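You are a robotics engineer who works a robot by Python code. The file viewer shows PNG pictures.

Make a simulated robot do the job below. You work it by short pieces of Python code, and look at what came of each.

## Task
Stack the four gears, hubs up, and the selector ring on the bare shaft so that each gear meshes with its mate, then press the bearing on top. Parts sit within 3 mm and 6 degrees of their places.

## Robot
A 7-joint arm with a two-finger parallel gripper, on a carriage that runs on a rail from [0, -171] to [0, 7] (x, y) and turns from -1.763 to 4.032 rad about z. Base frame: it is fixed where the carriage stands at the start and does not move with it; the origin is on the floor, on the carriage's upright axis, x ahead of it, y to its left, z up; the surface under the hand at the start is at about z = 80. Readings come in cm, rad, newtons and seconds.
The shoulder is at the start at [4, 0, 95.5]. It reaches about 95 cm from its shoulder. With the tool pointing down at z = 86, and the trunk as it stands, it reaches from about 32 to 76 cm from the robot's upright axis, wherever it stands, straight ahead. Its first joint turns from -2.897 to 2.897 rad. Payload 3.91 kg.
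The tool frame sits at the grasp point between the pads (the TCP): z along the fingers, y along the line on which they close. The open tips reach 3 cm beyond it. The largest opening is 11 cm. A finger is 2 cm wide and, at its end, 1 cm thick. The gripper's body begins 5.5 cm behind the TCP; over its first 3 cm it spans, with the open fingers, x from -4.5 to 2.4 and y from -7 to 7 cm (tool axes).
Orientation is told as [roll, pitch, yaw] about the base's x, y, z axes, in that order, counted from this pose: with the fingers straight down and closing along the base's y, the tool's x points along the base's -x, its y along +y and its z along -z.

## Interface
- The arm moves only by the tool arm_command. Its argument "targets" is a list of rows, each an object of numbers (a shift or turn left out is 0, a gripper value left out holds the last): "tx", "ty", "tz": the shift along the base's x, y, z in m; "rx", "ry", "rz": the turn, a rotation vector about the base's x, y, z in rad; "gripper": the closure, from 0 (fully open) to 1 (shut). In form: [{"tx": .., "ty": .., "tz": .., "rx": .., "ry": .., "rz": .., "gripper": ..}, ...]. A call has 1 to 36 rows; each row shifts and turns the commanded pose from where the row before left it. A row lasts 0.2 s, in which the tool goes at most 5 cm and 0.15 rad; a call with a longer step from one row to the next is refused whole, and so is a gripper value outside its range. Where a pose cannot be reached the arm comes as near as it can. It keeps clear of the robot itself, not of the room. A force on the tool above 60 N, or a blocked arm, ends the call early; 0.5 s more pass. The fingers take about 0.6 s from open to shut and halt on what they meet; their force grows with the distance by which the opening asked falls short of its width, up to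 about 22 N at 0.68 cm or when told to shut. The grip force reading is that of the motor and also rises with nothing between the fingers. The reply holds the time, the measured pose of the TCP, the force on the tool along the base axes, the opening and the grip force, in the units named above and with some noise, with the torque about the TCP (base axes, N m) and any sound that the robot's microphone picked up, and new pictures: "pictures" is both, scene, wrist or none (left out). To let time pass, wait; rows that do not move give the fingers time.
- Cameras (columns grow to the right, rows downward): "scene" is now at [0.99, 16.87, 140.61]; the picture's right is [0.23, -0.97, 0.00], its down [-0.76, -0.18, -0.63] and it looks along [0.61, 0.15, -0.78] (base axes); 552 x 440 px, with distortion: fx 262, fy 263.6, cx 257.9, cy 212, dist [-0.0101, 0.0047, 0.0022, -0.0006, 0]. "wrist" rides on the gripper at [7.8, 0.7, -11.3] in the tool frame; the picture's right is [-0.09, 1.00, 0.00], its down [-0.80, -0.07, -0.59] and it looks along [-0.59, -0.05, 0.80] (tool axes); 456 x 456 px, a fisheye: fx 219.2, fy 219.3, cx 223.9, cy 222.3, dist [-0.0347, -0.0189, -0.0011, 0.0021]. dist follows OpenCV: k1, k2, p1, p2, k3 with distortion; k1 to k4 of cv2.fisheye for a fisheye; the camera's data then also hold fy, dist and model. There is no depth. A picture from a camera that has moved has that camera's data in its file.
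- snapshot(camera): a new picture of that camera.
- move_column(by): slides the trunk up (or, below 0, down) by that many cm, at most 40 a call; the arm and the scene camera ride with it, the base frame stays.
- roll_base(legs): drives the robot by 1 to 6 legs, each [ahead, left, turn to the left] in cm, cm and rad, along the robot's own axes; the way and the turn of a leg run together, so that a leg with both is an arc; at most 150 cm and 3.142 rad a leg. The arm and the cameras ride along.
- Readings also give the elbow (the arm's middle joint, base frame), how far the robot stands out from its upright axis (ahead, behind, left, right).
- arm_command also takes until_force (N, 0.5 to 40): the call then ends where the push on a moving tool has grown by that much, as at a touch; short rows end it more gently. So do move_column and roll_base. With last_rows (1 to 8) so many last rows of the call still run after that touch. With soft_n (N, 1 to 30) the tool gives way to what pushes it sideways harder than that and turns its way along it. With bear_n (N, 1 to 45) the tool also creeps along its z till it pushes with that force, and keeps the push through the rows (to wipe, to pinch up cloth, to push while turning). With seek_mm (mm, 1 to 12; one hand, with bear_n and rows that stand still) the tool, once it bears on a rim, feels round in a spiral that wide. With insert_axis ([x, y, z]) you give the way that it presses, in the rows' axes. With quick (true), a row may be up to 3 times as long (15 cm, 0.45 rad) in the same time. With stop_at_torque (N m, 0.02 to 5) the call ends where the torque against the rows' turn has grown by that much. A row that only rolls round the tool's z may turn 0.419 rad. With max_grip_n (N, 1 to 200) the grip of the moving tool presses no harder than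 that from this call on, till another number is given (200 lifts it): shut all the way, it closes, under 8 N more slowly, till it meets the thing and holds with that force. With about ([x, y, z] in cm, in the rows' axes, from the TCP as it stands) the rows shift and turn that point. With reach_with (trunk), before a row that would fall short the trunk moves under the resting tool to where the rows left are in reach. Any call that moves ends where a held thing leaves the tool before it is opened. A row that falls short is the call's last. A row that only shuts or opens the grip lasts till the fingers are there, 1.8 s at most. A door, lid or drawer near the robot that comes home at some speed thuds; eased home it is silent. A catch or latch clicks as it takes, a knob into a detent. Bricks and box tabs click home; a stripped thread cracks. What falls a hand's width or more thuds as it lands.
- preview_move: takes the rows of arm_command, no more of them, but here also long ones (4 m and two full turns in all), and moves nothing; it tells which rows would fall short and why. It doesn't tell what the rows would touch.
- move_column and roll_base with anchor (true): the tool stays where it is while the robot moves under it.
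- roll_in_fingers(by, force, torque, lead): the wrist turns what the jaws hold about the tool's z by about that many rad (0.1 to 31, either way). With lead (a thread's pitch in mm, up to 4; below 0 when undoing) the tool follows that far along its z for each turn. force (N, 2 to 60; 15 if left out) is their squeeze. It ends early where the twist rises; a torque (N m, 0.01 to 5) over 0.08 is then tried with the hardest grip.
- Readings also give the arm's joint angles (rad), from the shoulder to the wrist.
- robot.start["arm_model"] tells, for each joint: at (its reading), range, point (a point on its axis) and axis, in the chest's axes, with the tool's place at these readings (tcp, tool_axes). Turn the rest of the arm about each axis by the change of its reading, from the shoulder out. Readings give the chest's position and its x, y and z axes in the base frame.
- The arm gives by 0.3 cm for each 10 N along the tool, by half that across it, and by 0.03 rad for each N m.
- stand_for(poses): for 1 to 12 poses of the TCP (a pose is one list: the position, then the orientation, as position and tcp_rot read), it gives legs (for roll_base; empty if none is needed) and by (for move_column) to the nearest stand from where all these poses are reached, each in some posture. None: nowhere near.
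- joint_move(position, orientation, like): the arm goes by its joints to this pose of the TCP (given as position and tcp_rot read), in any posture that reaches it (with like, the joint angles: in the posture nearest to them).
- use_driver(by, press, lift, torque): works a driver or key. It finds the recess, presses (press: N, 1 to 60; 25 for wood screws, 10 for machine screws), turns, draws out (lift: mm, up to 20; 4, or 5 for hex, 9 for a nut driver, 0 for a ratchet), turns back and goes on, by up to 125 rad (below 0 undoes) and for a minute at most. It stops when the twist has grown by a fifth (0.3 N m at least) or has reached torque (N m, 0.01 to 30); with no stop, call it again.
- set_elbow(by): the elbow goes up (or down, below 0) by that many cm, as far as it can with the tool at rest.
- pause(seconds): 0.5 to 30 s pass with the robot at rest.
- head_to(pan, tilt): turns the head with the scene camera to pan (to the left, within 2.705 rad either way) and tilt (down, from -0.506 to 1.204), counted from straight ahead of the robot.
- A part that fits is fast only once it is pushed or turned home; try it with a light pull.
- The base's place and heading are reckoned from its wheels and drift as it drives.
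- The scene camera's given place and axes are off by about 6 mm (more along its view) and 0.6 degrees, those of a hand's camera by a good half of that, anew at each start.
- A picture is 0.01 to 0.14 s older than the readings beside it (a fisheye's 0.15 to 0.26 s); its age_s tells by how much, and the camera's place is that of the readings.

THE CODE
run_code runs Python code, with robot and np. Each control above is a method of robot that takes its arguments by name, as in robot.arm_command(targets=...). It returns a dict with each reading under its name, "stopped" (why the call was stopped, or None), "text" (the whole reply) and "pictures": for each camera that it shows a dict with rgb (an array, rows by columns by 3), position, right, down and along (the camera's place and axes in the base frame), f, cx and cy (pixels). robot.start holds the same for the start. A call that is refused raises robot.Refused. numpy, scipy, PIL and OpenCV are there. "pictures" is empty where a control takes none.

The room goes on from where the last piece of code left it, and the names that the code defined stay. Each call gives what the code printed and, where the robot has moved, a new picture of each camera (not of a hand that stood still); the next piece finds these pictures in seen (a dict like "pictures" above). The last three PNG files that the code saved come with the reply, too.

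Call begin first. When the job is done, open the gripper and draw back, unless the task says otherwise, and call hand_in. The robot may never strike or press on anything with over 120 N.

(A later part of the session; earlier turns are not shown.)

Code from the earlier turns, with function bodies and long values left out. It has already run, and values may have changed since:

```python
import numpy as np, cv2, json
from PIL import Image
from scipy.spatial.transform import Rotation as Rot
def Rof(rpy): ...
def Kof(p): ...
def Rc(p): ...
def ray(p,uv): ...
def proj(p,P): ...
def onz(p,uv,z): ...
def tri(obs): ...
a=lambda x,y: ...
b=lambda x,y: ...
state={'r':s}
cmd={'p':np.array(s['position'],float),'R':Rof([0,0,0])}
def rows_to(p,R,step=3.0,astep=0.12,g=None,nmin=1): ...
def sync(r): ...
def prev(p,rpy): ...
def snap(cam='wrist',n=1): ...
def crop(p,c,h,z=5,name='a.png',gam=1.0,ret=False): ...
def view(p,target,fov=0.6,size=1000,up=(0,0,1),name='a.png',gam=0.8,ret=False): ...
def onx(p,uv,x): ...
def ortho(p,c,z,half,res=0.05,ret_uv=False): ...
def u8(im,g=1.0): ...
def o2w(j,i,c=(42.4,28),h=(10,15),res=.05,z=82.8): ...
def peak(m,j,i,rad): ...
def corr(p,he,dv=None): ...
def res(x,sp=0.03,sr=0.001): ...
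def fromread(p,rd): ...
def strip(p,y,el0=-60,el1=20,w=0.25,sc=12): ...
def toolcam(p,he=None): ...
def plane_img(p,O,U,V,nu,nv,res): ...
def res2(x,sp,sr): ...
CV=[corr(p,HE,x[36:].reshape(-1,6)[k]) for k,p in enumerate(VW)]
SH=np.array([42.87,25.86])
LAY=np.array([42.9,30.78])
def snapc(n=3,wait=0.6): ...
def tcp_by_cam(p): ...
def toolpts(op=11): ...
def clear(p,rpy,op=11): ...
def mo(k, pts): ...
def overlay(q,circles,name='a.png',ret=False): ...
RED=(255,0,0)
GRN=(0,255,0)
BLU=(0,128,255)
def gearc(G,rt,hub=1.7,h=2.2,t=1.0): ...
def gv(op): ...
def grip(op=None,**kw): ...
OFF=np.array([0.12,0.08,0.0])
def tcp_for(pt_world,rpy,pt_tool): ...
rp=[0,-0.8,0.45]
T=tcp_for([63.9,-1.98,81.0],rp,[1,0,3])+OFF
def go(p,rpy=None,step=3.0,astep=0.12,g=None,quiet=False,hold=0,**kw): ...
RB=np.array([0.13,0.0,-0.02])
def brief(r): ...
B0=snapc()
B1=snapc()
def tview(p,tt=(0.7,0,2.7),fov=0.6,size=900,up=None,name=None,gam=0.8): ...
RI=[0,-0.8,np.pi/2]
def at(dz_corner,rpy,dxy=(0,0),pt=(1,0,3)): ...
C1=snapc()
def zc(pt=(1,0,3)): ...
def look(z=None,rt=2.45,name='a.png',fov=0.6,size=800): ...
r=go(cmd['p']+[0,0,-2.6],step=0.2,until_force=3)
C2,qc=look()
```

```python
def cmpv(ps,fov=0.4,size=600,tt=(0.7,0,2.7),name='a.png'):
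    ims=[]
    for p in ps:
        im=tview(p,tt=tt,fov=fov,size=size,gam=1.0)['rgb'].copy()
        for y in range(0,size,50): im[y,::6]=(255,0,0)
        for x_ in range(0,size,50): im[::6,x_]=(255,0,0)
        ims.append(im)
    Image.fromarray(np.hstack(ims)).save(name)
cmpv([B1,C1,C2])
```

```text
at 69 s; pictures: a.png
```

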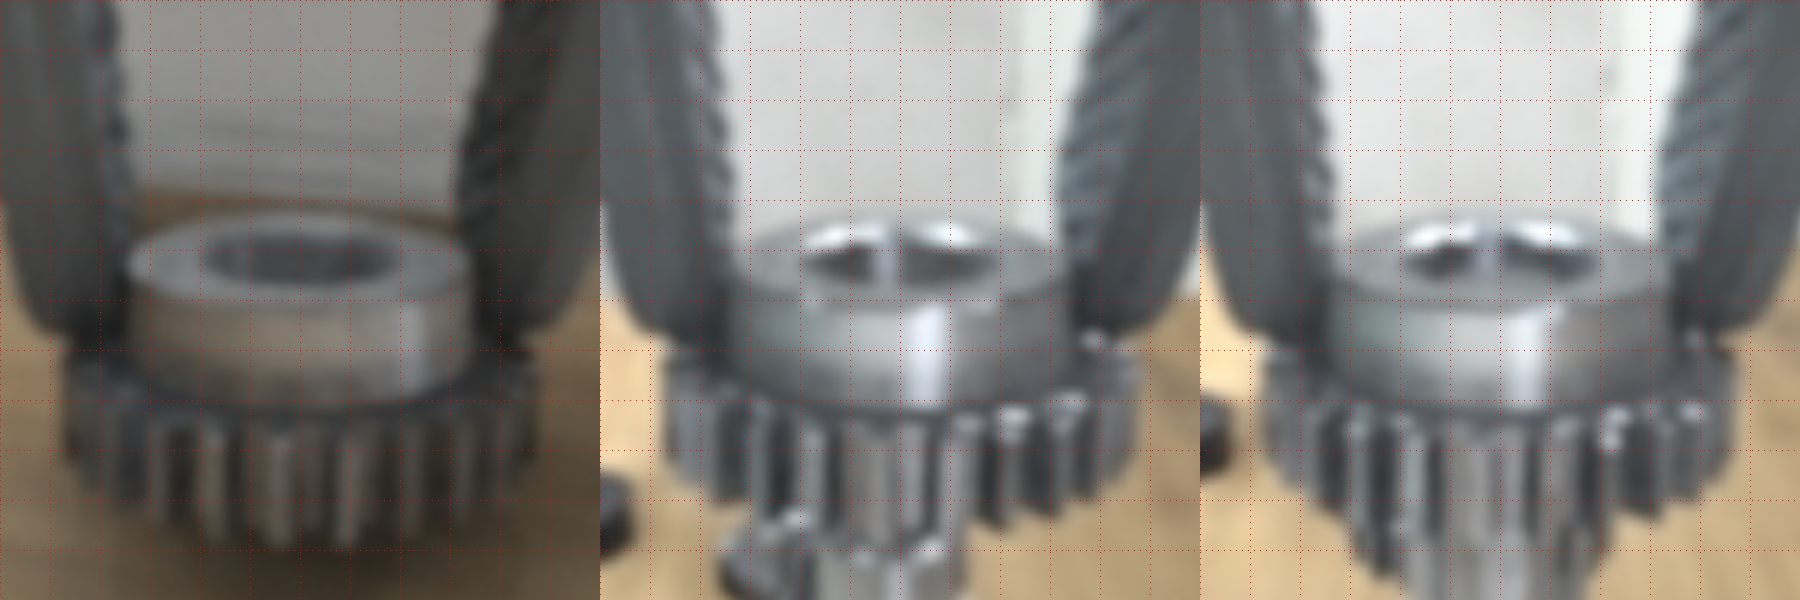

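```python
import re
def mf(r):
    for l in r['text'].split('\n'):
        if l.startswith('mean force'): return np.array(json.loads(l.split(':')[1]))
    return np.array(r['force'])
def stepf(d,hold=4,R=None):
    r=go(cmd['p']+np.array(d,float),R,quiet=True,hold=hold); return mf(r),r
def probe(d,F0,step=0.04,maxd=0.5,thr=1.5,verbose=True):
    d=np.array(d,float); p0=cmd['p'].copy(); tr=[]
    for i in range(int(maxd/step)):
        F,r=stepf(d*step); f=-(F-F0)@d; tr.append(round(float(f),1))
        if f>thr or np.linalg.norm(F-F0)>3*thr or r['stopped']: break
    dist=(cmd['p']-p0)@d
    if verbose: print('dir',d,'dist',round(dist,3),tr,'F',F)
    go(p0,quiet=True,hold=1)
    return dist-max(f,0)/60
F0,r=stepf([0,0,0.15],hold=6); print(F0)
yp=probe([0,1,0],F0); ym=probe([0,-1,0],F0)
print(yp,ym)
```

```text
[ 0.13  0.04 -1.52]
dir [0. 1. 0.] dist 0.36 [0.0, 0.3, -0.0, 0.0, 0.4, 0.1, -0.1, -0.1, 2.3] F [ 0.39 -2.28 -0.48]
dir [ 0. -1.  0.] dist 0.04 [1.8] F [-0.46  1.85 -0.26]
0.32133333333332564 0.00983333333333248
at 83 s; pictures: scene, wrist
```

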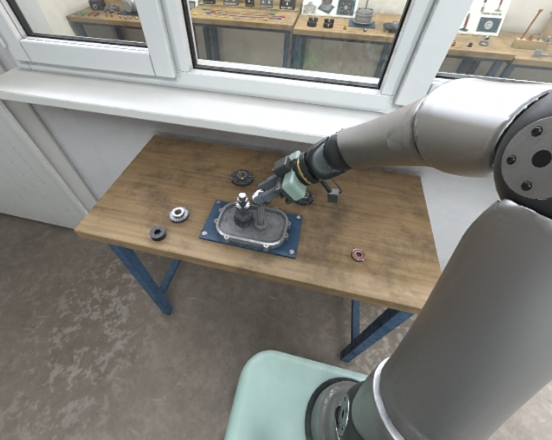

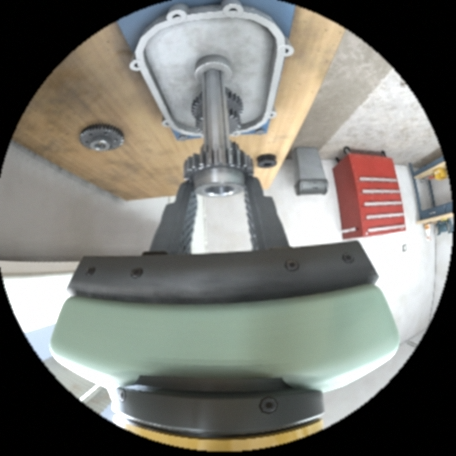

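```python
F0,r=stepf([0,(yp-ym)/2,0],hold=6); print(F0)
xp=probe([1,0,0],F0); xm=probe([-1,0,0],F0)
F0,r=stepf([(xp-xm)/2,0,0],hold=6); print(F0,zc())
def descend(dz,F0,step=0.1,thr=3.0,R=None):
    z0=cmd['p'][2]
    while z0-cmd['p'][2]<dz-1e-6:
        F,r=stepf([0,0,-step],hold=3); dF=F-F0
        print('  corner z',round(zc()[2],2),'dF',dF.round(1),'T',r['ft_torque'])
        if np.linalg.norm(dF)>thr or r['stopped']: return False
    return True
descend(1.0,F0,0.1)
C3,qc=look()
```

```text
[-0.05 -0.26 -1.51]
dir [1. 0. 0.] dist 0.16 [-0.2, -0.2, 0.2, 2.3] F [-2.33 -0.52  0.29]
dir [-1.  0.  0.] dist 0.24 [0.0, 0.2, 0.2, 0.0, 0.5, 2.2] F [ 2.17  1.01 -0.45]
[ 0.03 -0.1  -1.49] [42.8495     26.09575    93.58252378]
  corner z 93.48 dF [-0.   0.2 -0.1] T [0.0, -0.01, -0.02]
  corner z 93.38 dF [ 0.  0. -0.] T [-0.02, 0.03, 0.01]
  corner z 93.28 dF [-0.1  0.3 -0.2] T [-0.03, -0.01, -0.02]
  corner z 93.18 dF [ 0.4 -0.1  0.1] T [-0.03, -0.04, -0.01]
  corner z 93.08 dF [ 0.3  0.2 -0.6] T [-0.01, -0.01, 0.01]
  corner z 92.98 dF [0.6 0.2 0. ] T [0.0, -0.03, -0.03]
  corner z 92.88 dF [-0.  -0.4 -0.1] T [-0.01, -0.02, 0.0]
  corner z 92.78 dF [ 0.  -0.5  0.1] T [-0.02, -0.02, -0.01]
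  corner z 92.68 dF [ 0.1 -0.6  0.1] T [-0.04, -0.03, 0.01]
  corner z 92.58 dF [ 0.1 -0.1  0.2] T [-0.02, -0.02, 0.02]
corner [42.85 26.1  92.58] meanF ['mean force: [-0.19, -0.13, -0.76]'] [-0.04, -0.02, 0.0]
at 107 s; pictures: scene, wrist, a.png
```

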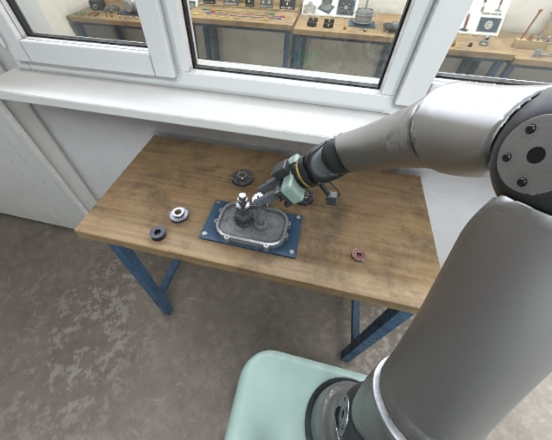

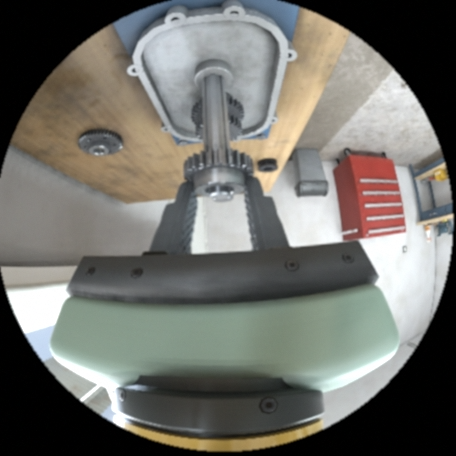

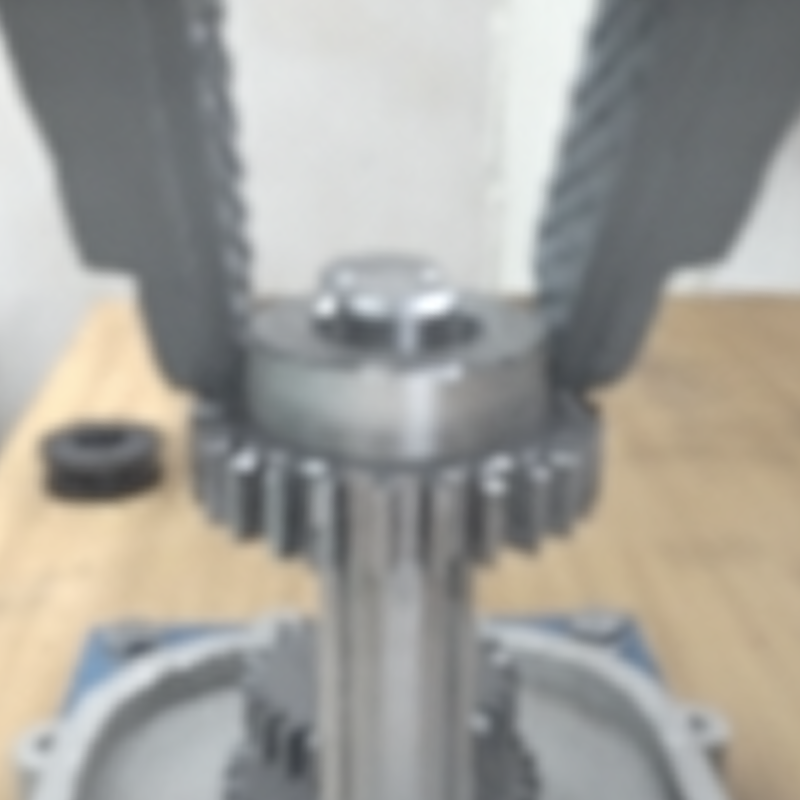

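```python
def descend(zend,F0,step=0.3,thr=3.0,pt=(1,0,3),gain=0.008):
    dxy=np.zeros(2)
    while zc(pt)[2]>zend+1e-6:
        F,r=stepf([dxy[0],dxy[1],-min(step,zc(pt)[2]-zend)],hold=3); dF=F-F0
        print('  pt',zc(pt).round(2),'dF',dF.round(1),'T',r['ft_torque'],r['opening'])
        dxy=np.where(np.abs(dF[:2])>0.6,dF[:2]*gain,0)
        if np.linalg.norm(dF)>thr or r['stopped']: return False
    return True
ok=descend(85.0,F0,0.3)
if ok: ok=descend(83.0,F0,0.1)
C4,qc=look(fov=0.8)
```

```text
pt [42.85 26.1  92.28] dF [ 0.2 -0.4 -0.1] T [-0.01, -0.02, -0.02] 3.35
  pt [42.85 26.1  91.98] dF [-0.  -0.2  0.1] T [-0.04, -0.02, 0.0] 3.35
  pt [42.85 26.1  91.68] dF [ 0.   0.2 -0.1] T [-0.02, 0.0, 0.0] 3.35
  pt [42.85 26.1  91.38] dF [-0.2 -0.1 -0.2] T [-0.05, 0.01, 0.01] 3.35
  pt [42.85 26.1  91.08] dF [-0.1  0.   0.1] T [-0.02, -0.02, 0.03] 3.35
  pt [42.85 26.1  90.78] dF [ 0.  -0.1 -0.1] T [-0.03, 0.0, 0.02] 3.35
  pt [42.85 26.1  90.48] dF [ 0.5 -0.8 -0.1] T [0.0, -0.01, 0.0] 3.35
  pt [42.85 26.09 90.18] dF [ 0.1  0.3 -0.2] T [-0.05, -0.02, -0.01] 3.35
  pt [42.85 26.09 89.88] dF [-0.9  1.1  0.1] T [-0.02, 0.03, 0.01] 3.35
  pt [42.84 26.1  89.58] dF [-0.4  0.4 -0.1] T [-0.01, -0.03, -0.02] 3.35
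  pt [42.84 26.1  89.28] dF [-0.4  0.   0.2] T [0.0, 0.01, 0.01] 3.35
  pt [42.84 26.1  88.98] dF [-0.   0.1 -0.1] T [-0.04, -0.02, 0.02] 3.35
  pt [42.84 26.1  88.68] dF [ 0.3  0.1 -0.2] T [0.01, 0.02, -0.01] 3.35
  pt [42.84 26.1  88.38] dF [ 1.1  0.2 -0.1] T [-0.03, -0.06, 0.0] 3.35
  pt [42.85 26.1  88.08] dF [2.3 1.  1.1] T [-0.01, -0.1, -0.06] 3.35
  pt [42.87 26.11 87.78] dF [0.8 0.3 0.1] T [0.0, 0.0, 0.01] 3.35
  pt [42.88 26.11 87.48] dF [ 0.1  0.3 -0.4] T [-0.04, 0.01, 0.01] 3.35
  pt [42.88 26.11 87.18] dF [-0.1  0.3 -0.1] T [-0.01, -0.01, 0.02] 3.35
  pt [42.88 26.11 86.88] dF [-0.2 -0.1  0.3] T [-0.05, -0.01, -0.01] 3.35
  pt [42.88 26.11 86.58] dF [-0.  -0.2 -0. ] T [-0.03, 0.03, -0.05] 3.35
  pt [42.88 26.11 86.28] dF [-0.3  0.2  0.4] T [-0.01, 0.01, 0.0] 3.35
  pt [42.88 26.11 85.98] dF [-0.4 -0.2  0.1] T [-0.03, -0.01, 0.01] 3.35
  pt [42.88 26.11 85.68] dF [-0.3 -0.3  0.5] T [-0.05, 0.0, -0.01] 3.35
  pt [42.88 26.11 85.38] dF [-0.7  1.3  0.4] T [-0.02, 0.05, 0.02] 3.35
  pt [42.87 26.12 85.08] dF [-0.6  0.5  0.4] T [-0.08, -0.02, 0.01] 3.35
  pt [42.86 26.12 85.  ] dF [-0.2  0.2  0. ] T [0.0, 0.03, 0.02] 3.35
  pt [42.86 26.12 84.9 ] dF [ 0.2 -0.3 -0.3] T [0.0, 0.01, 0.01] 3.35
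  pt [42.86 26.12 84.8 ] dF [-0.1  0.5  0.1] T [0.0, -0.02, -0.03] 3.35
  pt [42.86 26.12 84.7 ] dF [-0.4 -0.2 -0.3] T [-0.01, -0.01, -0.01] 3.35
  pt [42.86 26.12 84.6 ] dF [ 0.1 -0.2  0.3] T [-0.06, -0.02, 0.0] 3.35
  pt [42.86 26.12 84.5 ] dF [-0.5 -0.1  0.3] T [-0.04, -0.02, 0.0] 3.35
  pt [42.86 26.12 84.4 ] dF [-0.1 -0.2  0.2] T [-0.04, 0.0, 0.0] 3.35
  pt [42.86 26.12 84.3 ] dF [-0.  -0.3  0.1] T [-0.04, 0.03, 0.02] 3.35
  pt [42.86 26.12 84.2 ] dF [-0.2 -0.1  0.1] T [-0.04, -0.02, -0.01] 3.35
  pt [42.86 26.12 84.1 ] dF [ 0.1 -0.4  0.6] T [-0.01, 0.01, 0.03] 3.35
  pt [42.86 26.12 84.  ] dF [-0.2  0.2  2.7] T [0.01, -0.03, 0.01] 3.35
  pt [42.86 26.12 83.9 ] dF [-0.8  0.7  6.9] T [0.07, -0.11, 0.02] 3.35
corner [42.86 26.12 83.9 ] meanF ['mean force: [-0.93, 0.24, 5.59]'] [0.1, -0.06, 0.02]
at 141 s; pictures: scene, wrist, a.png
```

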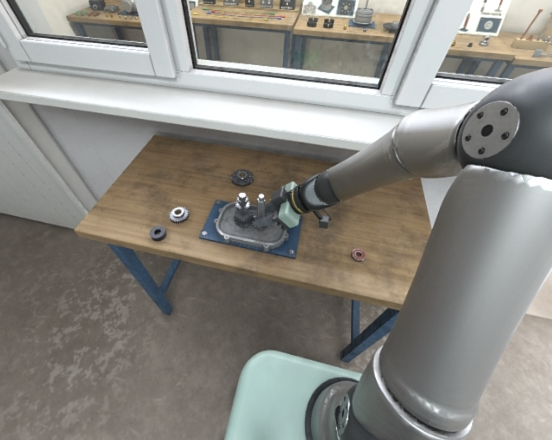

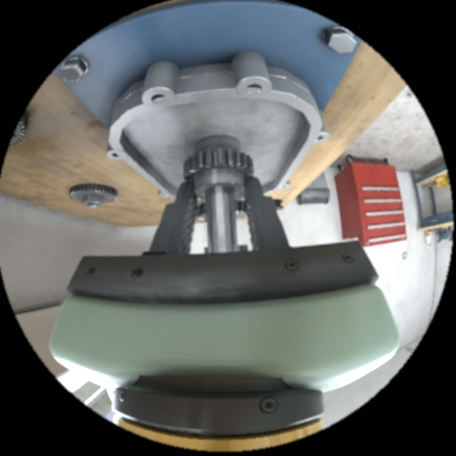

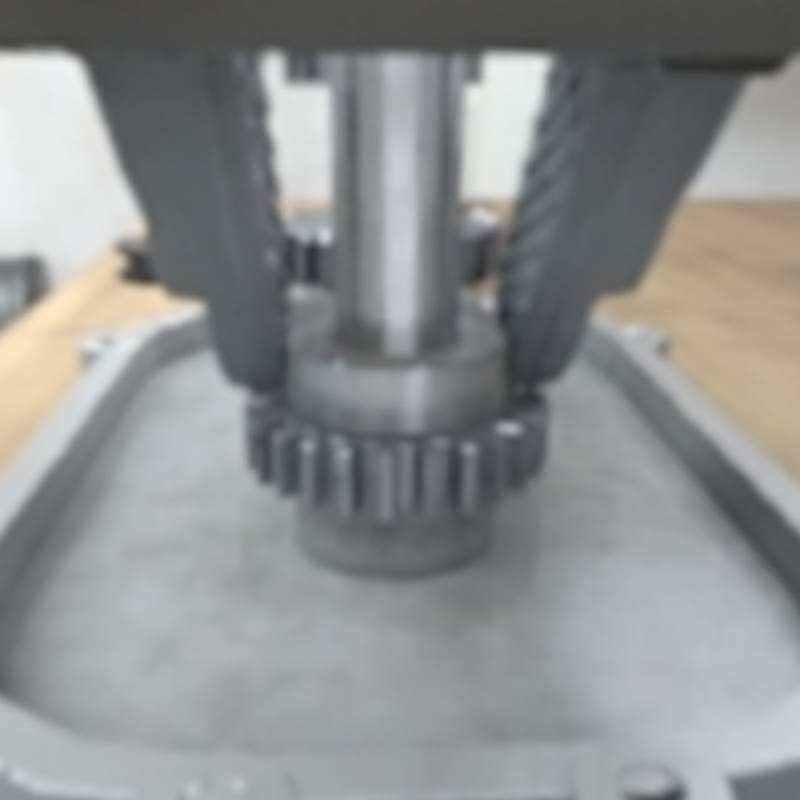

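```python
F,r=stepf([0,0,0.12]); print(F-F0)
def bycmd(p,off=(0,0,0)):
    pt=toolcam(p); P,R=p['cmd']; p2=dict(p); p2['position']=P-np.array(off)+R@pt['position']; p2['right'],p2['down'],p2['along']=(R@Rc(pt)).T; return p2
C4c=bycmd(C4,(0,0.26,0))
qa=view(C4c,[*SH,83],0.5,800,name=None); qb=view(CV[9],[42.87,27.5,83.5],0.5,800,name=None)
ia=overlay(qa,[([*SH,81.1],1.7,RED),([*SH,82.95],2.45,BLU),([*SH,84.75],1.7,GRN)],ret=True)
ib=overlay(qb,[([*SH,81.1],1.7,RED),([*SH,82.5],1.7,GRN),([*LAY,83.3],2.8,BLU),([*LAY,85.2],2.3,RED)],ret=True)
Image.fromarray(np.hstack([ia,ib])).save('a.png')
```

```text
[-0.36  0.51  4.93]
at 142 s; pictures: scene, wrist, a.png
```

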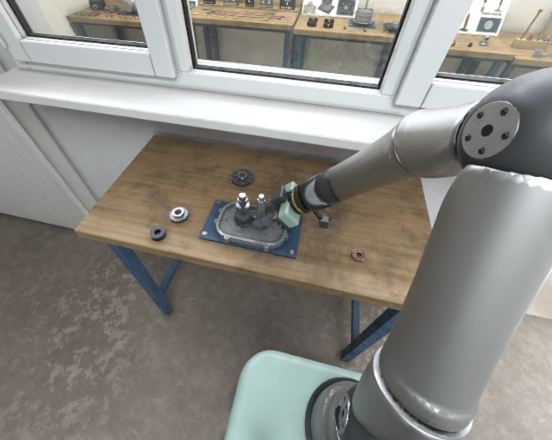

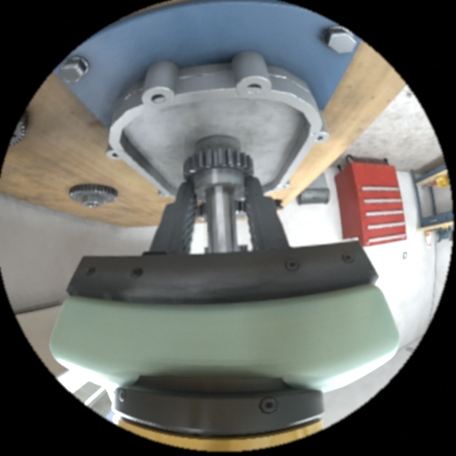

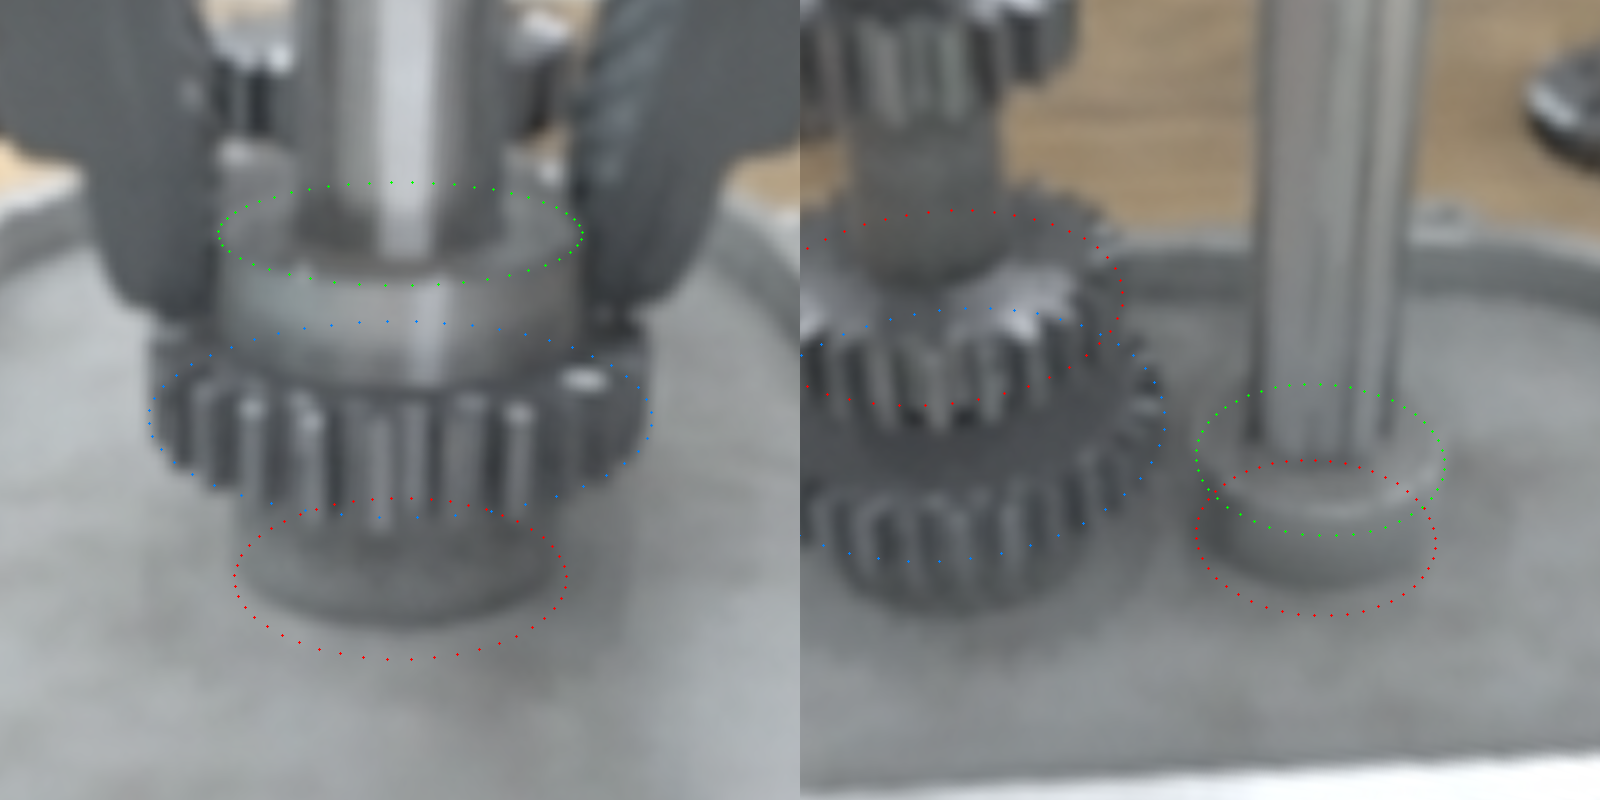

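```python
F,r=stepf([0,0,0.06]); print(F-F0)
grip(4.6)
r=go(cmd['p']+[0,-1.0,1.0],step=0.5,until_force=5)
r=go(cmd['p']+[0,-5,4],step=1.5)
r=go([42.9,16,99],step=2.5)
def sideview(z=93.5,x=38.5,tz=86,fov=0.85):
    r=go([x,27.8,101],[0,-0.8,0],quiet=True,g=0)
    r=go([x,27.8,z],[0,-0.8,0],step=1.5,quiet=True,until_force=6)
    p=snapc(4); q_=view(p,[42.9,28,tz],fov,1000); return p,q_
r=go([40,20,101],[0,-0.8,0.8],g=0)
clear([38,27.8,90.5],[0,-0.8,0])
D1,q_=sideview(90.5,38,87,0.8)
```

```text
[0.11 0.35 1.7 ]
t 144.5 pos [42.95, 24.72, 86.8] rot [0.001, -0.796, 1.57] F [-0.17, 0.01, 0.05]m T [-0.04, -0.02, -0.04] open 4.64 gf 0.0 | cmd [42.86 24.66 86.89]
t 145.5 pos [42.97, 23.78, 87.84] rot [0.001, -0.796, 1.57] F [-0.6, 0.2, -0.2] T [-0.01, 0.03, 0.01] open 4.64 gf 0.0 | cmd [42.86 23.66 87.89]
t 146.9 pos [42.75, 18.66, 91.99] rot [-0.001, -0.796, 1.57] F [0.1, 0.7, 0.3] T [-0.03, 0.01, -0.04] open 4.64 gf 0.0 | cmd [42.86 18.66 91.89]
t 148.2 pos [42.97, 16.24, 98.89] rot [-0.001, -0.796, 1.57] F [0.2, 0.0, 0.0] T [-0.01, 0.01, 0.02] open 4.64 gf 0.1 | cmd [42.9 16.  99. ]
t 150.0 pos [40.28, 19.94, 100.96] rot [0.004, -0.802, 0.792] F [0.7, 0.2, 0.7] T [-0.01, -0.03, -0.01] open 11.0 gf 0.0 | cmd [ 40.  20. 101.]
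{'body': {}, 'wrist': {}, 'cam': {}, 'fing': {'shaft': 3.1, 'lay': 1.2}}
at 161 s; pictures: scene, wrist, a.png
```

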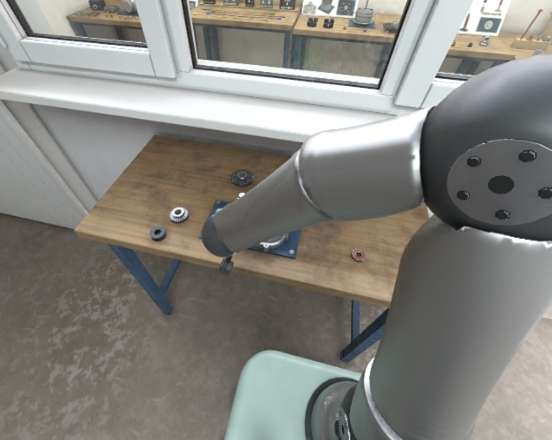

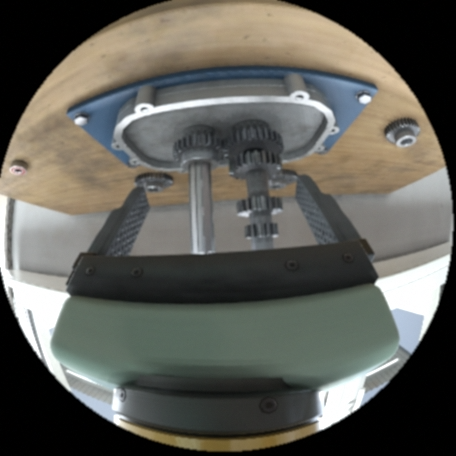

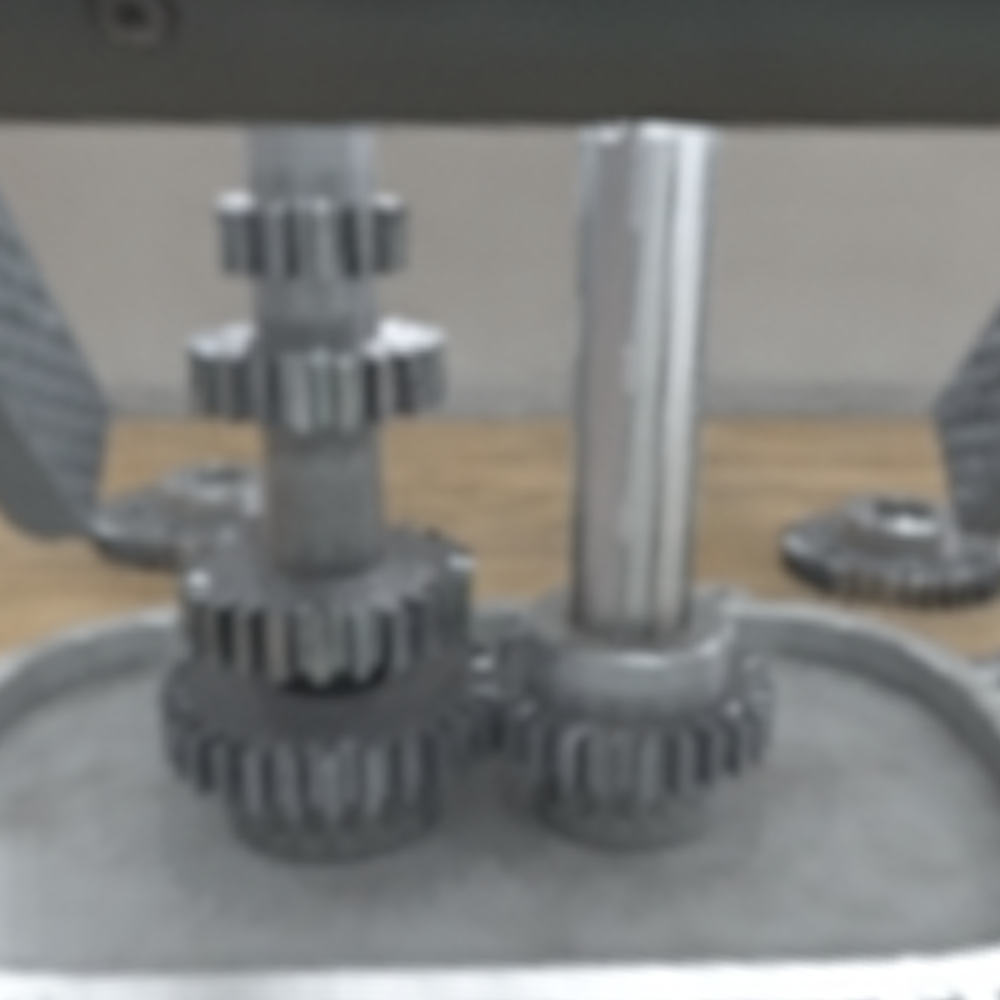

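```python
r=go([38,27.8,101],[0,-0.8,0],step=2,quiet=True)
r=go([39,42,101],[0,0,0.5])
RT=[0,0,np.pi/2]
r=go([38,54,89],[0,0,0.3]); print(r['joint angles']); E0=snapc()
r=go([42.1,55,88],RT); print(r['joint angles']); E1=snapc()
r=go([42.1,50.6,87],RT); E2=snapc()
ims=[u8(ortho(p,(38.5,51.5),81.8,(8,6),0.02),0.8) for p in (E0,E1,E2)]
Image.fromarray(np.hstack(ims)).save('a.png')
for p in (E0,E1,E2): print(tcp_by_cam(p)[0].round(2),p['cmd'][0],p['rd']['position'],p['rd']['tcp_rot'])
```

```text
t 164.2 pos [38.99, 42.0, 100.93] rot [0.004, 0.003, 0.5] F [0.0, 0.4, 0.5] T [0.01, -0.01, 0.0] open 11.0 gf 0.1 | cmd [ 39.  42. 101.]
t 165.8 pos [38.03, 53.95, 88.9] rot [-0.001, 0.001, 0.298] F [0.0, 0.8, -0.1] T [0.0, 0.0, -0.02] open 11.0 gf 0.1 | cmd [38. 54. 89.]
[-0.597, 0.901, 0.791, 1.199, -0.621, 1.278, 1.059]
t 169.0 pos [41.97, 54.97, 87.91] rot [-0.003, 0.003, 1.572] F [-0.2, -0.4, -0.6] T [0.01, 0.02, -0.03] open 11.0 gf 0.0 | cmd [42.1 55.  88. ]
[-0.546, 1.072, 0.988, 1.03, -0.84, 1.403, -0.215]
t 170.4 pos [41.93, 50.7, 87.08] rot [-0.002, 0.0, 1.569] F [-0.2, -0.2, 0.1] T [0.02, -0.01, 0.0] open 11.0 gf 0.1 | cmd [42.1 50.6 87. ]
[37.74 53.84 89.08] [38. 54. 89.] [38.01, 54.0, 88.86] [0.0, 0.0, 0.302]
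[41.9  54.83 87.99] [42.1 55.  88. ] [42.24, 55.09, 87.94] [0.0, 0.001, 1.569]
[41.76 50.73 87.21] [42.1 50.6 87. ] [41.97, 50.67, 87.06] [0.0, 0.001, 1.569]
at 171 s; pictures: scene, wrist, a.png
```

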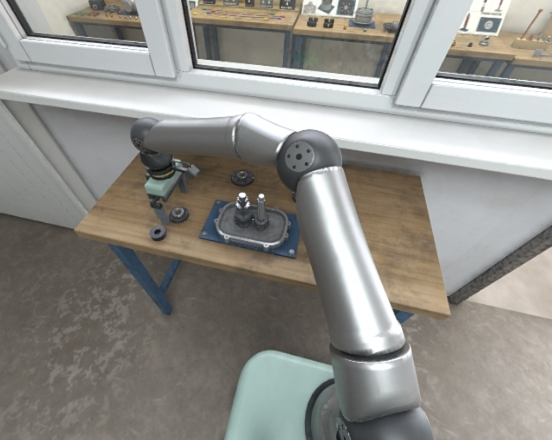

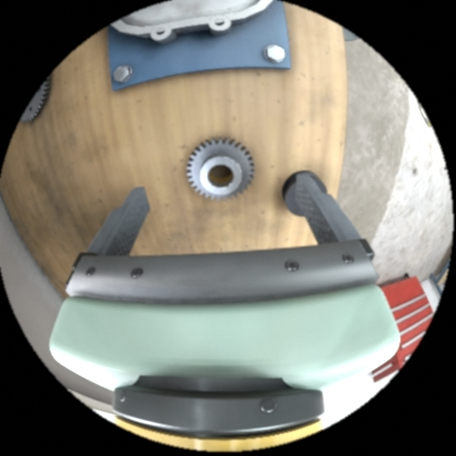

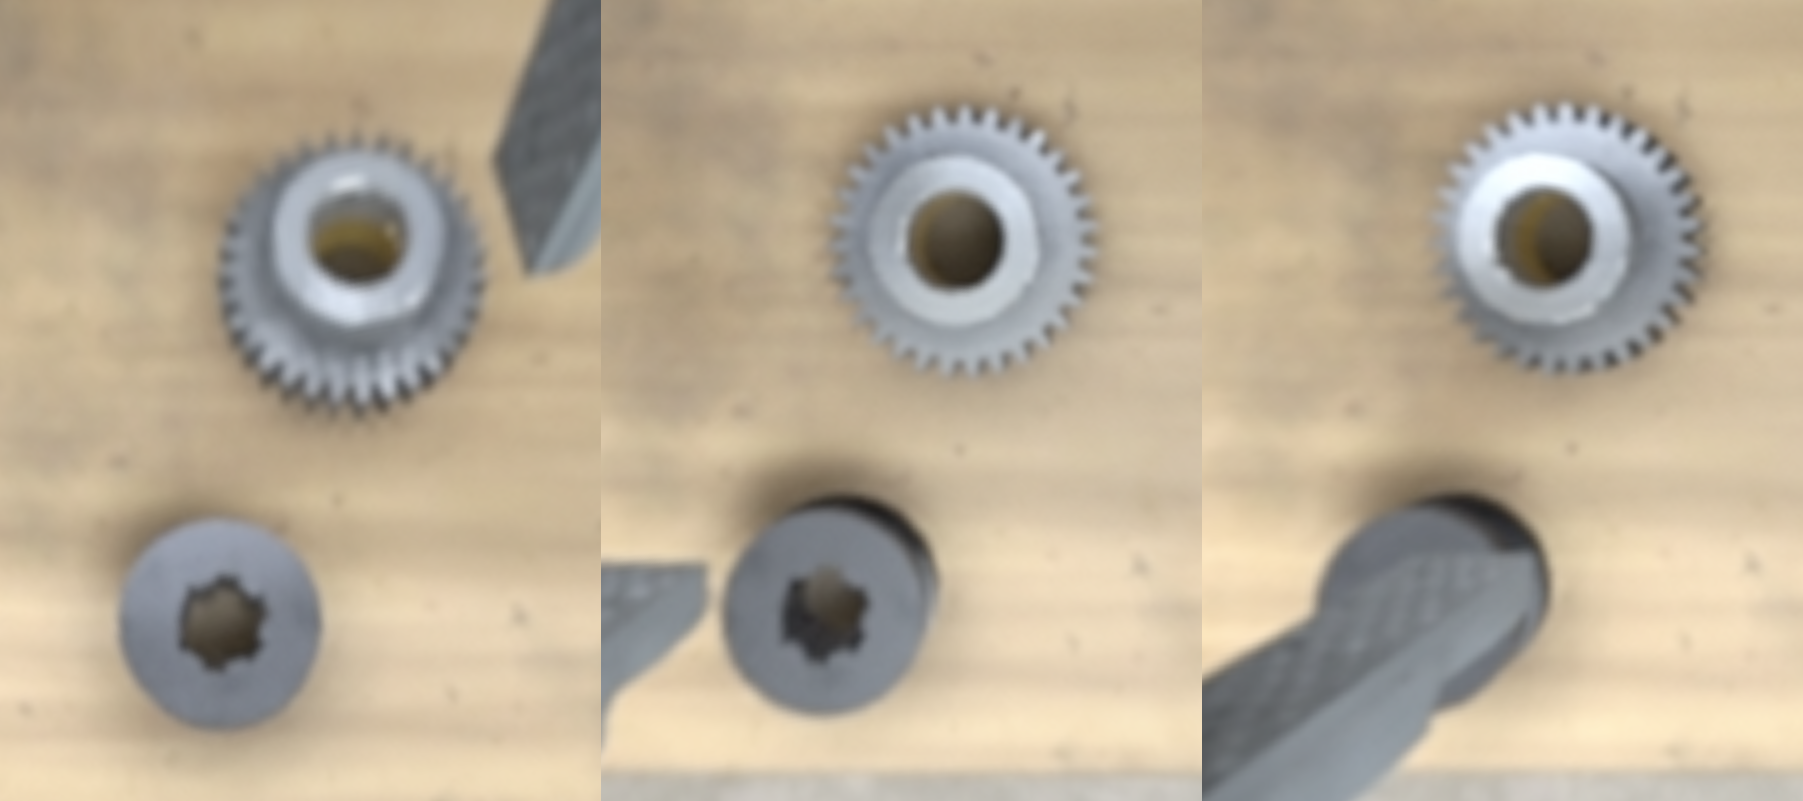

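```python
print(state['r']['elbow'])
PT=(0,0,3)
r=go([42.03,50.55,85.5],RT,g=gv(4.3),hold=3)
E3=snapc()
qa=tview(E3,tt=(0,0,3.5),fov=0.6,size=800,up=(-1,0,0))
Image.fromarray(u8(ortho(bycmd(E3),(42.03,50.55),81.85,4,0.01),0.8)).save('a.png')
F0=mf(E3['rd']); print(F0)
descend(81.25,F0,0.25,2.0,PT); descend(80.7,F0,0.06,1.5,PT)
```

```text
[32.48, 16.26, 114.34]
t 171.8 pos [41.9, 50.56, 85.51] rot [0.0, 0.001, 1.569] F [-0.09, 0.45, -0.29]m T [-0.03, -0.03, -0.01] open 4.3 gf 0.2 | cmd [42.03 50.55 85.5 ]
[ 0.27 -0.06  0.03]
  pt [42.03 50.55 82.25] dF [-0.3  0.1 -0.4] T [0.0, -0.03, 0.01] 4.3
  pt [42.03 50.55 82.  ] dF [-0.3 -0.1  0.1] T [-0.02, -0.02, 0.03] 4.3
  pt [42.03 50.55 81.75] dF [-0.3  0.   0.1] T [0.03, -0.01, 0.0] 4.3
  pt [42.03 50.55 81.5 ] dF [-0.  -0.1 -0.1] T [0.0, 0.0, -0.01] 4.3
  pt [42.03 50.55 81.25] dF [-0.4  0.   0. ] T [-0.02, 0.0, -0.01] 4.3
  pt [42.03 50.55 81.19] dF [-0.7 -0.1  0.2] T [-0.03, 0.02, 0.0] 4.3
  pt [42.02 50.55 81.13] dF [-0.4  0.2  0.2] T [0.0, 0.0, -0.02] 4.3
  pt [42.02 50.55 81.07] dF [-0.2 -0.   0.2] T [0.08, -0.01, 0.01] 4.3
  pt [42.02 50.55 81.01] dF [-0.5  0.   0.1] T [0.02, 0.0, -0.01] 4.3
  pt [42.02 50.55 80.95] dF [-0.2  0.3  2.3] T [0.01, -0.04, -0.01] 4.3
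at 182 s; pictures: scene, wrist, a.png
```

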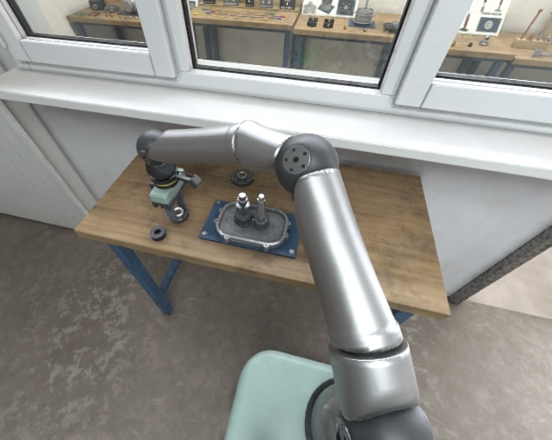

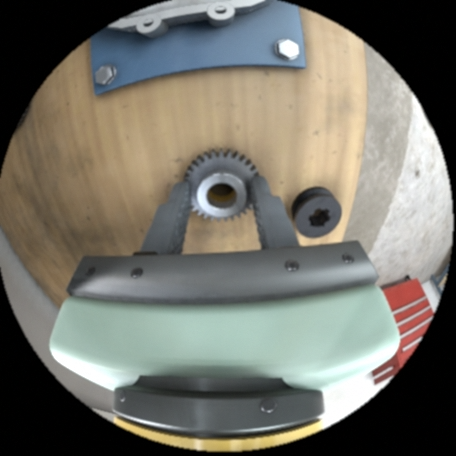

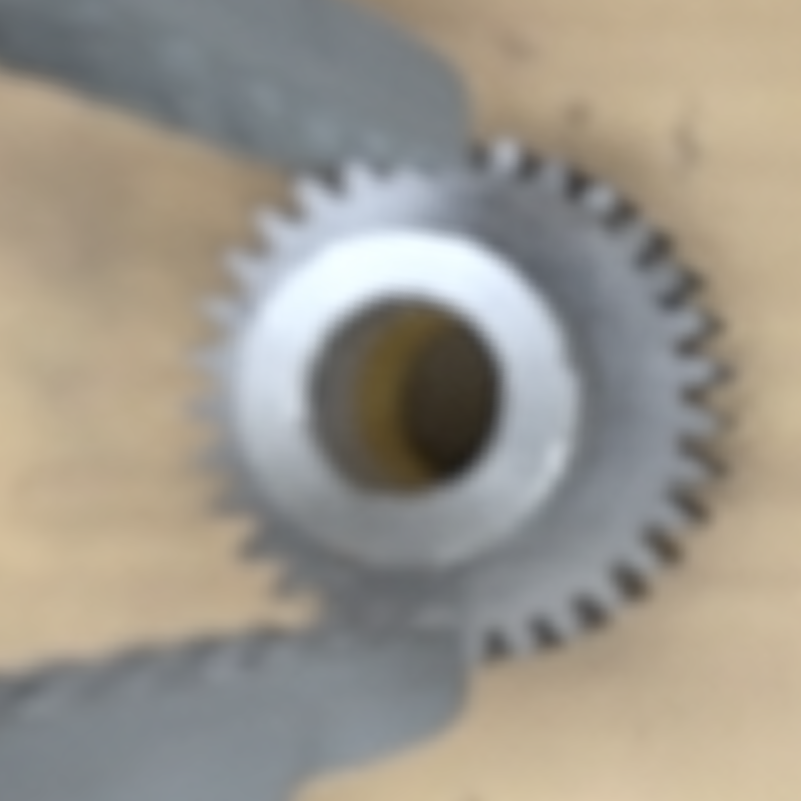

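```python
F,r=stepf([0,0,0.1]); print(F)
r=grip()
r=go(cmd['p']+[0,0,2],step=0.7,hold=4)
E4=snapc()
r=go([42.03,50.55,100],step=2.5)
r=go([42.92,26.0,100],step=2.5); print(r['elbow'],r['joint angles'])
r=go([42.92,26.0,98.6],step=0.7,hold=4)
E5=snapc(); F0=mf(E5['rd']); print(F0)
e5=bycmd(E5)
qa=view(e5,[*SH,94.5],0.6,800,name=None)
c=zc(PT)
ia=overlay(qa,[([c[0],c[1],c[2]+0.8],1.7,RED),([c[0],c[1],c[2]+0.8],1.0,RED),([c[0],c[1],92.35],0.95,GRN),([c[0],c[1],82.95+1.85],1.7,GRN)],ret=True)
Image.fromarray(np.hstack([ia,u8(ortho(e5,c,c[2]+0.8,4,0.01),0.8)[:800]])).save('a.png')
```

```text
[0.18 0.19 2.39]
t 183.7 pos [41.98, 50.65, 84.05] rot [0.0, 0.0, 1.569] F [-0.9, -0.3, 1.77]m T [0.03, -0.03, 0.0] open 3.26 gf 22.6 | cmd [42.02 50.55 84.05]
t 185.2 pos [42.09, 50.67, 86.02] rot [0.0, 0.001, 1.569] F [0.0, 0.08, -1.5]m T [0.0, 0.0, 0.02] open 3.26 gf 21.4 | cmd [42.02 50.55 86.05]
t 187.5 pos [42.04, 50.73, 100.05] rot [0.0, 0.001, 1.569] F [0.4, -0.5, -2.5] T [0.03, 0.0, 0.0] open 3.26 gf 21.6 | cmd [ 42.03  50.55 100.  ]
t 189.9 pos [42.73, 26.2, 99.85] rot [0.0, 0.0, 1.569] F [-0.4, 0.0, -1.7] T [-0.02, 0.03, 0.02] open 3.26 gf 21.8 | cmd [ 42.92  26.   100.  ]
[24.69, -4.37, 127.26] [0.382, 0.559, 1.342, 1.761, -0.567, 1.29, -0.473]
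t 191.3 pos [42.93, 26.02, 98.51] rot [0.0, 0.001, 1.569] F [0.12, 0.1, -2.17]m T [0.01, 0.0, 0.03] open 3.26 gf 21.8 | cmd [42.92 26.   98.6 ]
[-0.02  0.   -2.26]
at 192 s; pictures: scene, wrist, a.png
```

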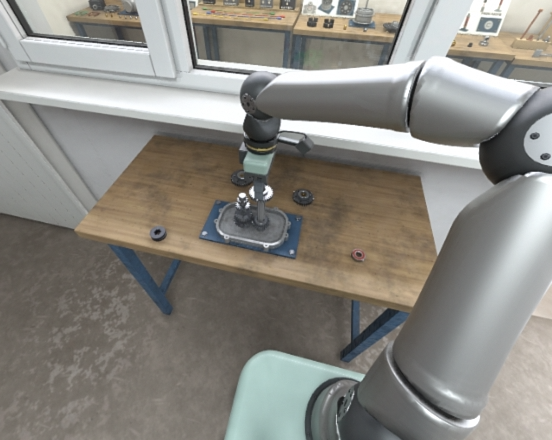

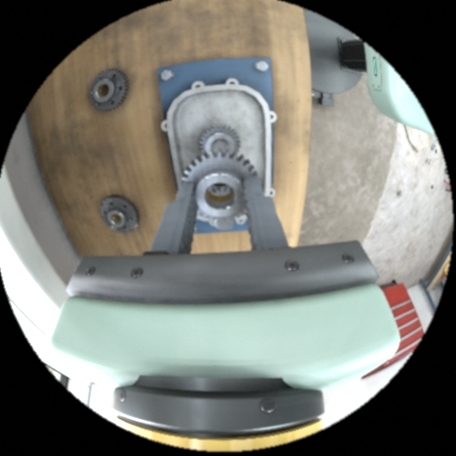

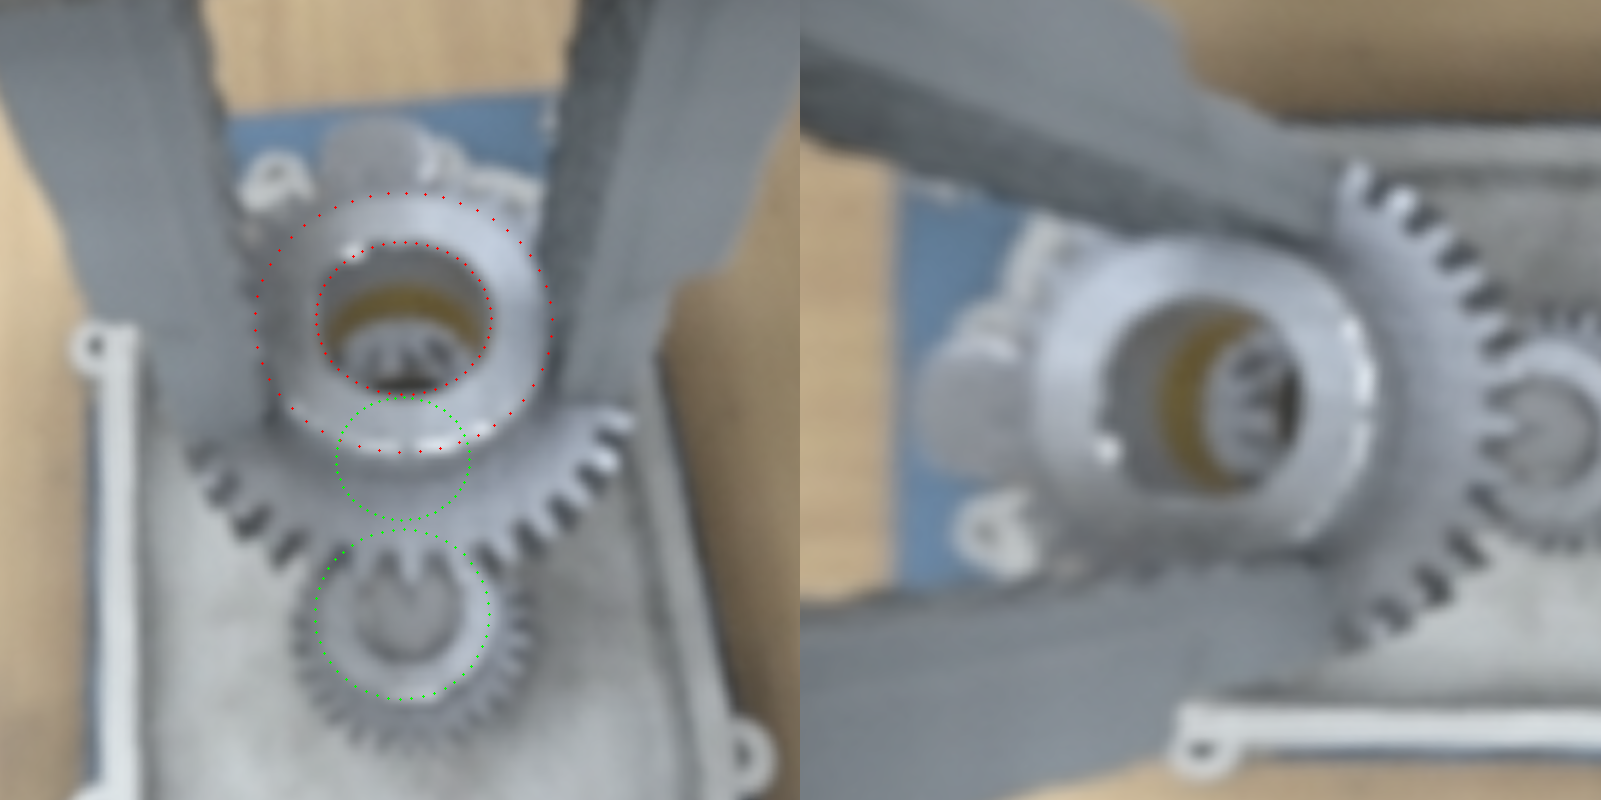

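```python
def centre(F0,step=0.04):
    yp=probe([0,1,0],F0,step); ym=probe([0,-1,0],F0,step)
    stepf([0,(yp-ym)/2,0])
    xp=probe([1,0,0],F0,step); xm=probe([-1,0,0],F0,step)
    F,r=stepf([(xp-xm)/2,0,0],hold=6); print('play',round(yp+ym,2),round(xp+xm,2),'now',cmd['p'].round(3),F-F0)
stepf([0.04,0.02,0])
ok=descend(93.65,F0,0.2,2.0,PT)
if ok: centre(F0)
```

```text
pt [42.96 26.02 95.4 ] dF [0.2 0.1 0.1] T [0.02, -0.01, -0.04] 3.26
  pt [42.96 26.02 95.2 ] dF [ 0.  -0.2  0.2] T [-0.01, 0.0, 0.0] 3.26
  pt [42.96 26.02 95.  ] dF [-0.1 -0.1 -0. ] T [0.02, 0.04, 0.01] 3.26
  pt [42.96 26.02 94.8 ] dF [-0.3 -0.1  0.4] T [0.03, 0.0, 0.01] 3.26
  pt [42.96 26.02 94.6 ] dF [0.  0.  0.5] T [0.02, 0.01, -0.03] 3.26
  pt [42.96 26.02 94.4 ] dF [-0.3 -0.   0.2] T [-0.02, -0.04, -0.01] 3.26
  pt [42.96 26.02 94.2 ] dF [-0.4  0.2  0. ] T [0.03, -0.03, 0.01] 3.26
  pt [42.96 26.02 94.  ] dF [-0.1  0.1  0.4] T [-0.01, 0.02, -0.01] 3.26
  pt [42.96 26.02 93.8 ] dF [-0.1 -0.  -0.1] T [0.03, 0.01, -0.03] 3.26
  pt [42.96 26.02 93.65] dF [-0.4  0.5 -0.1] T [0.03, 0.01, -0.03] 3.26
dir [0. 1. 0.] dist 0.28 [-0.3, 0.0, -0.1, 0.2, 0.7, 1.1, 2.6] F [ 0.23 -2.56 -0.45]
dir [ 0. -1.  0.] dist 0.4 [0.3, -0.2, 0.3, -0.1, -0.1, 0.1, 0.1, -0.3, 0.3, 2.5] F [0.49 2.52 0.08]
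dir [1. 0. 0.] dist 0.36 [-0.2, -0.0, -0.1, -0.1, -0.3, 0.1, 0.2, 0.3, 2.5] F [-2.57 -0.15  0.04]
dir [-1.  0.  0.] dist 0.28 [-0.1, 0.4, -0.4, -0.1, 0.2, 1.0, 2.6] F [ 2.62 -0.21 -0.06]
play 0.6 0.55 now [43.001 25.96  96.65 ] [0.14 0.26 0.55]
at 243 s; pictures: scene, wrist
```

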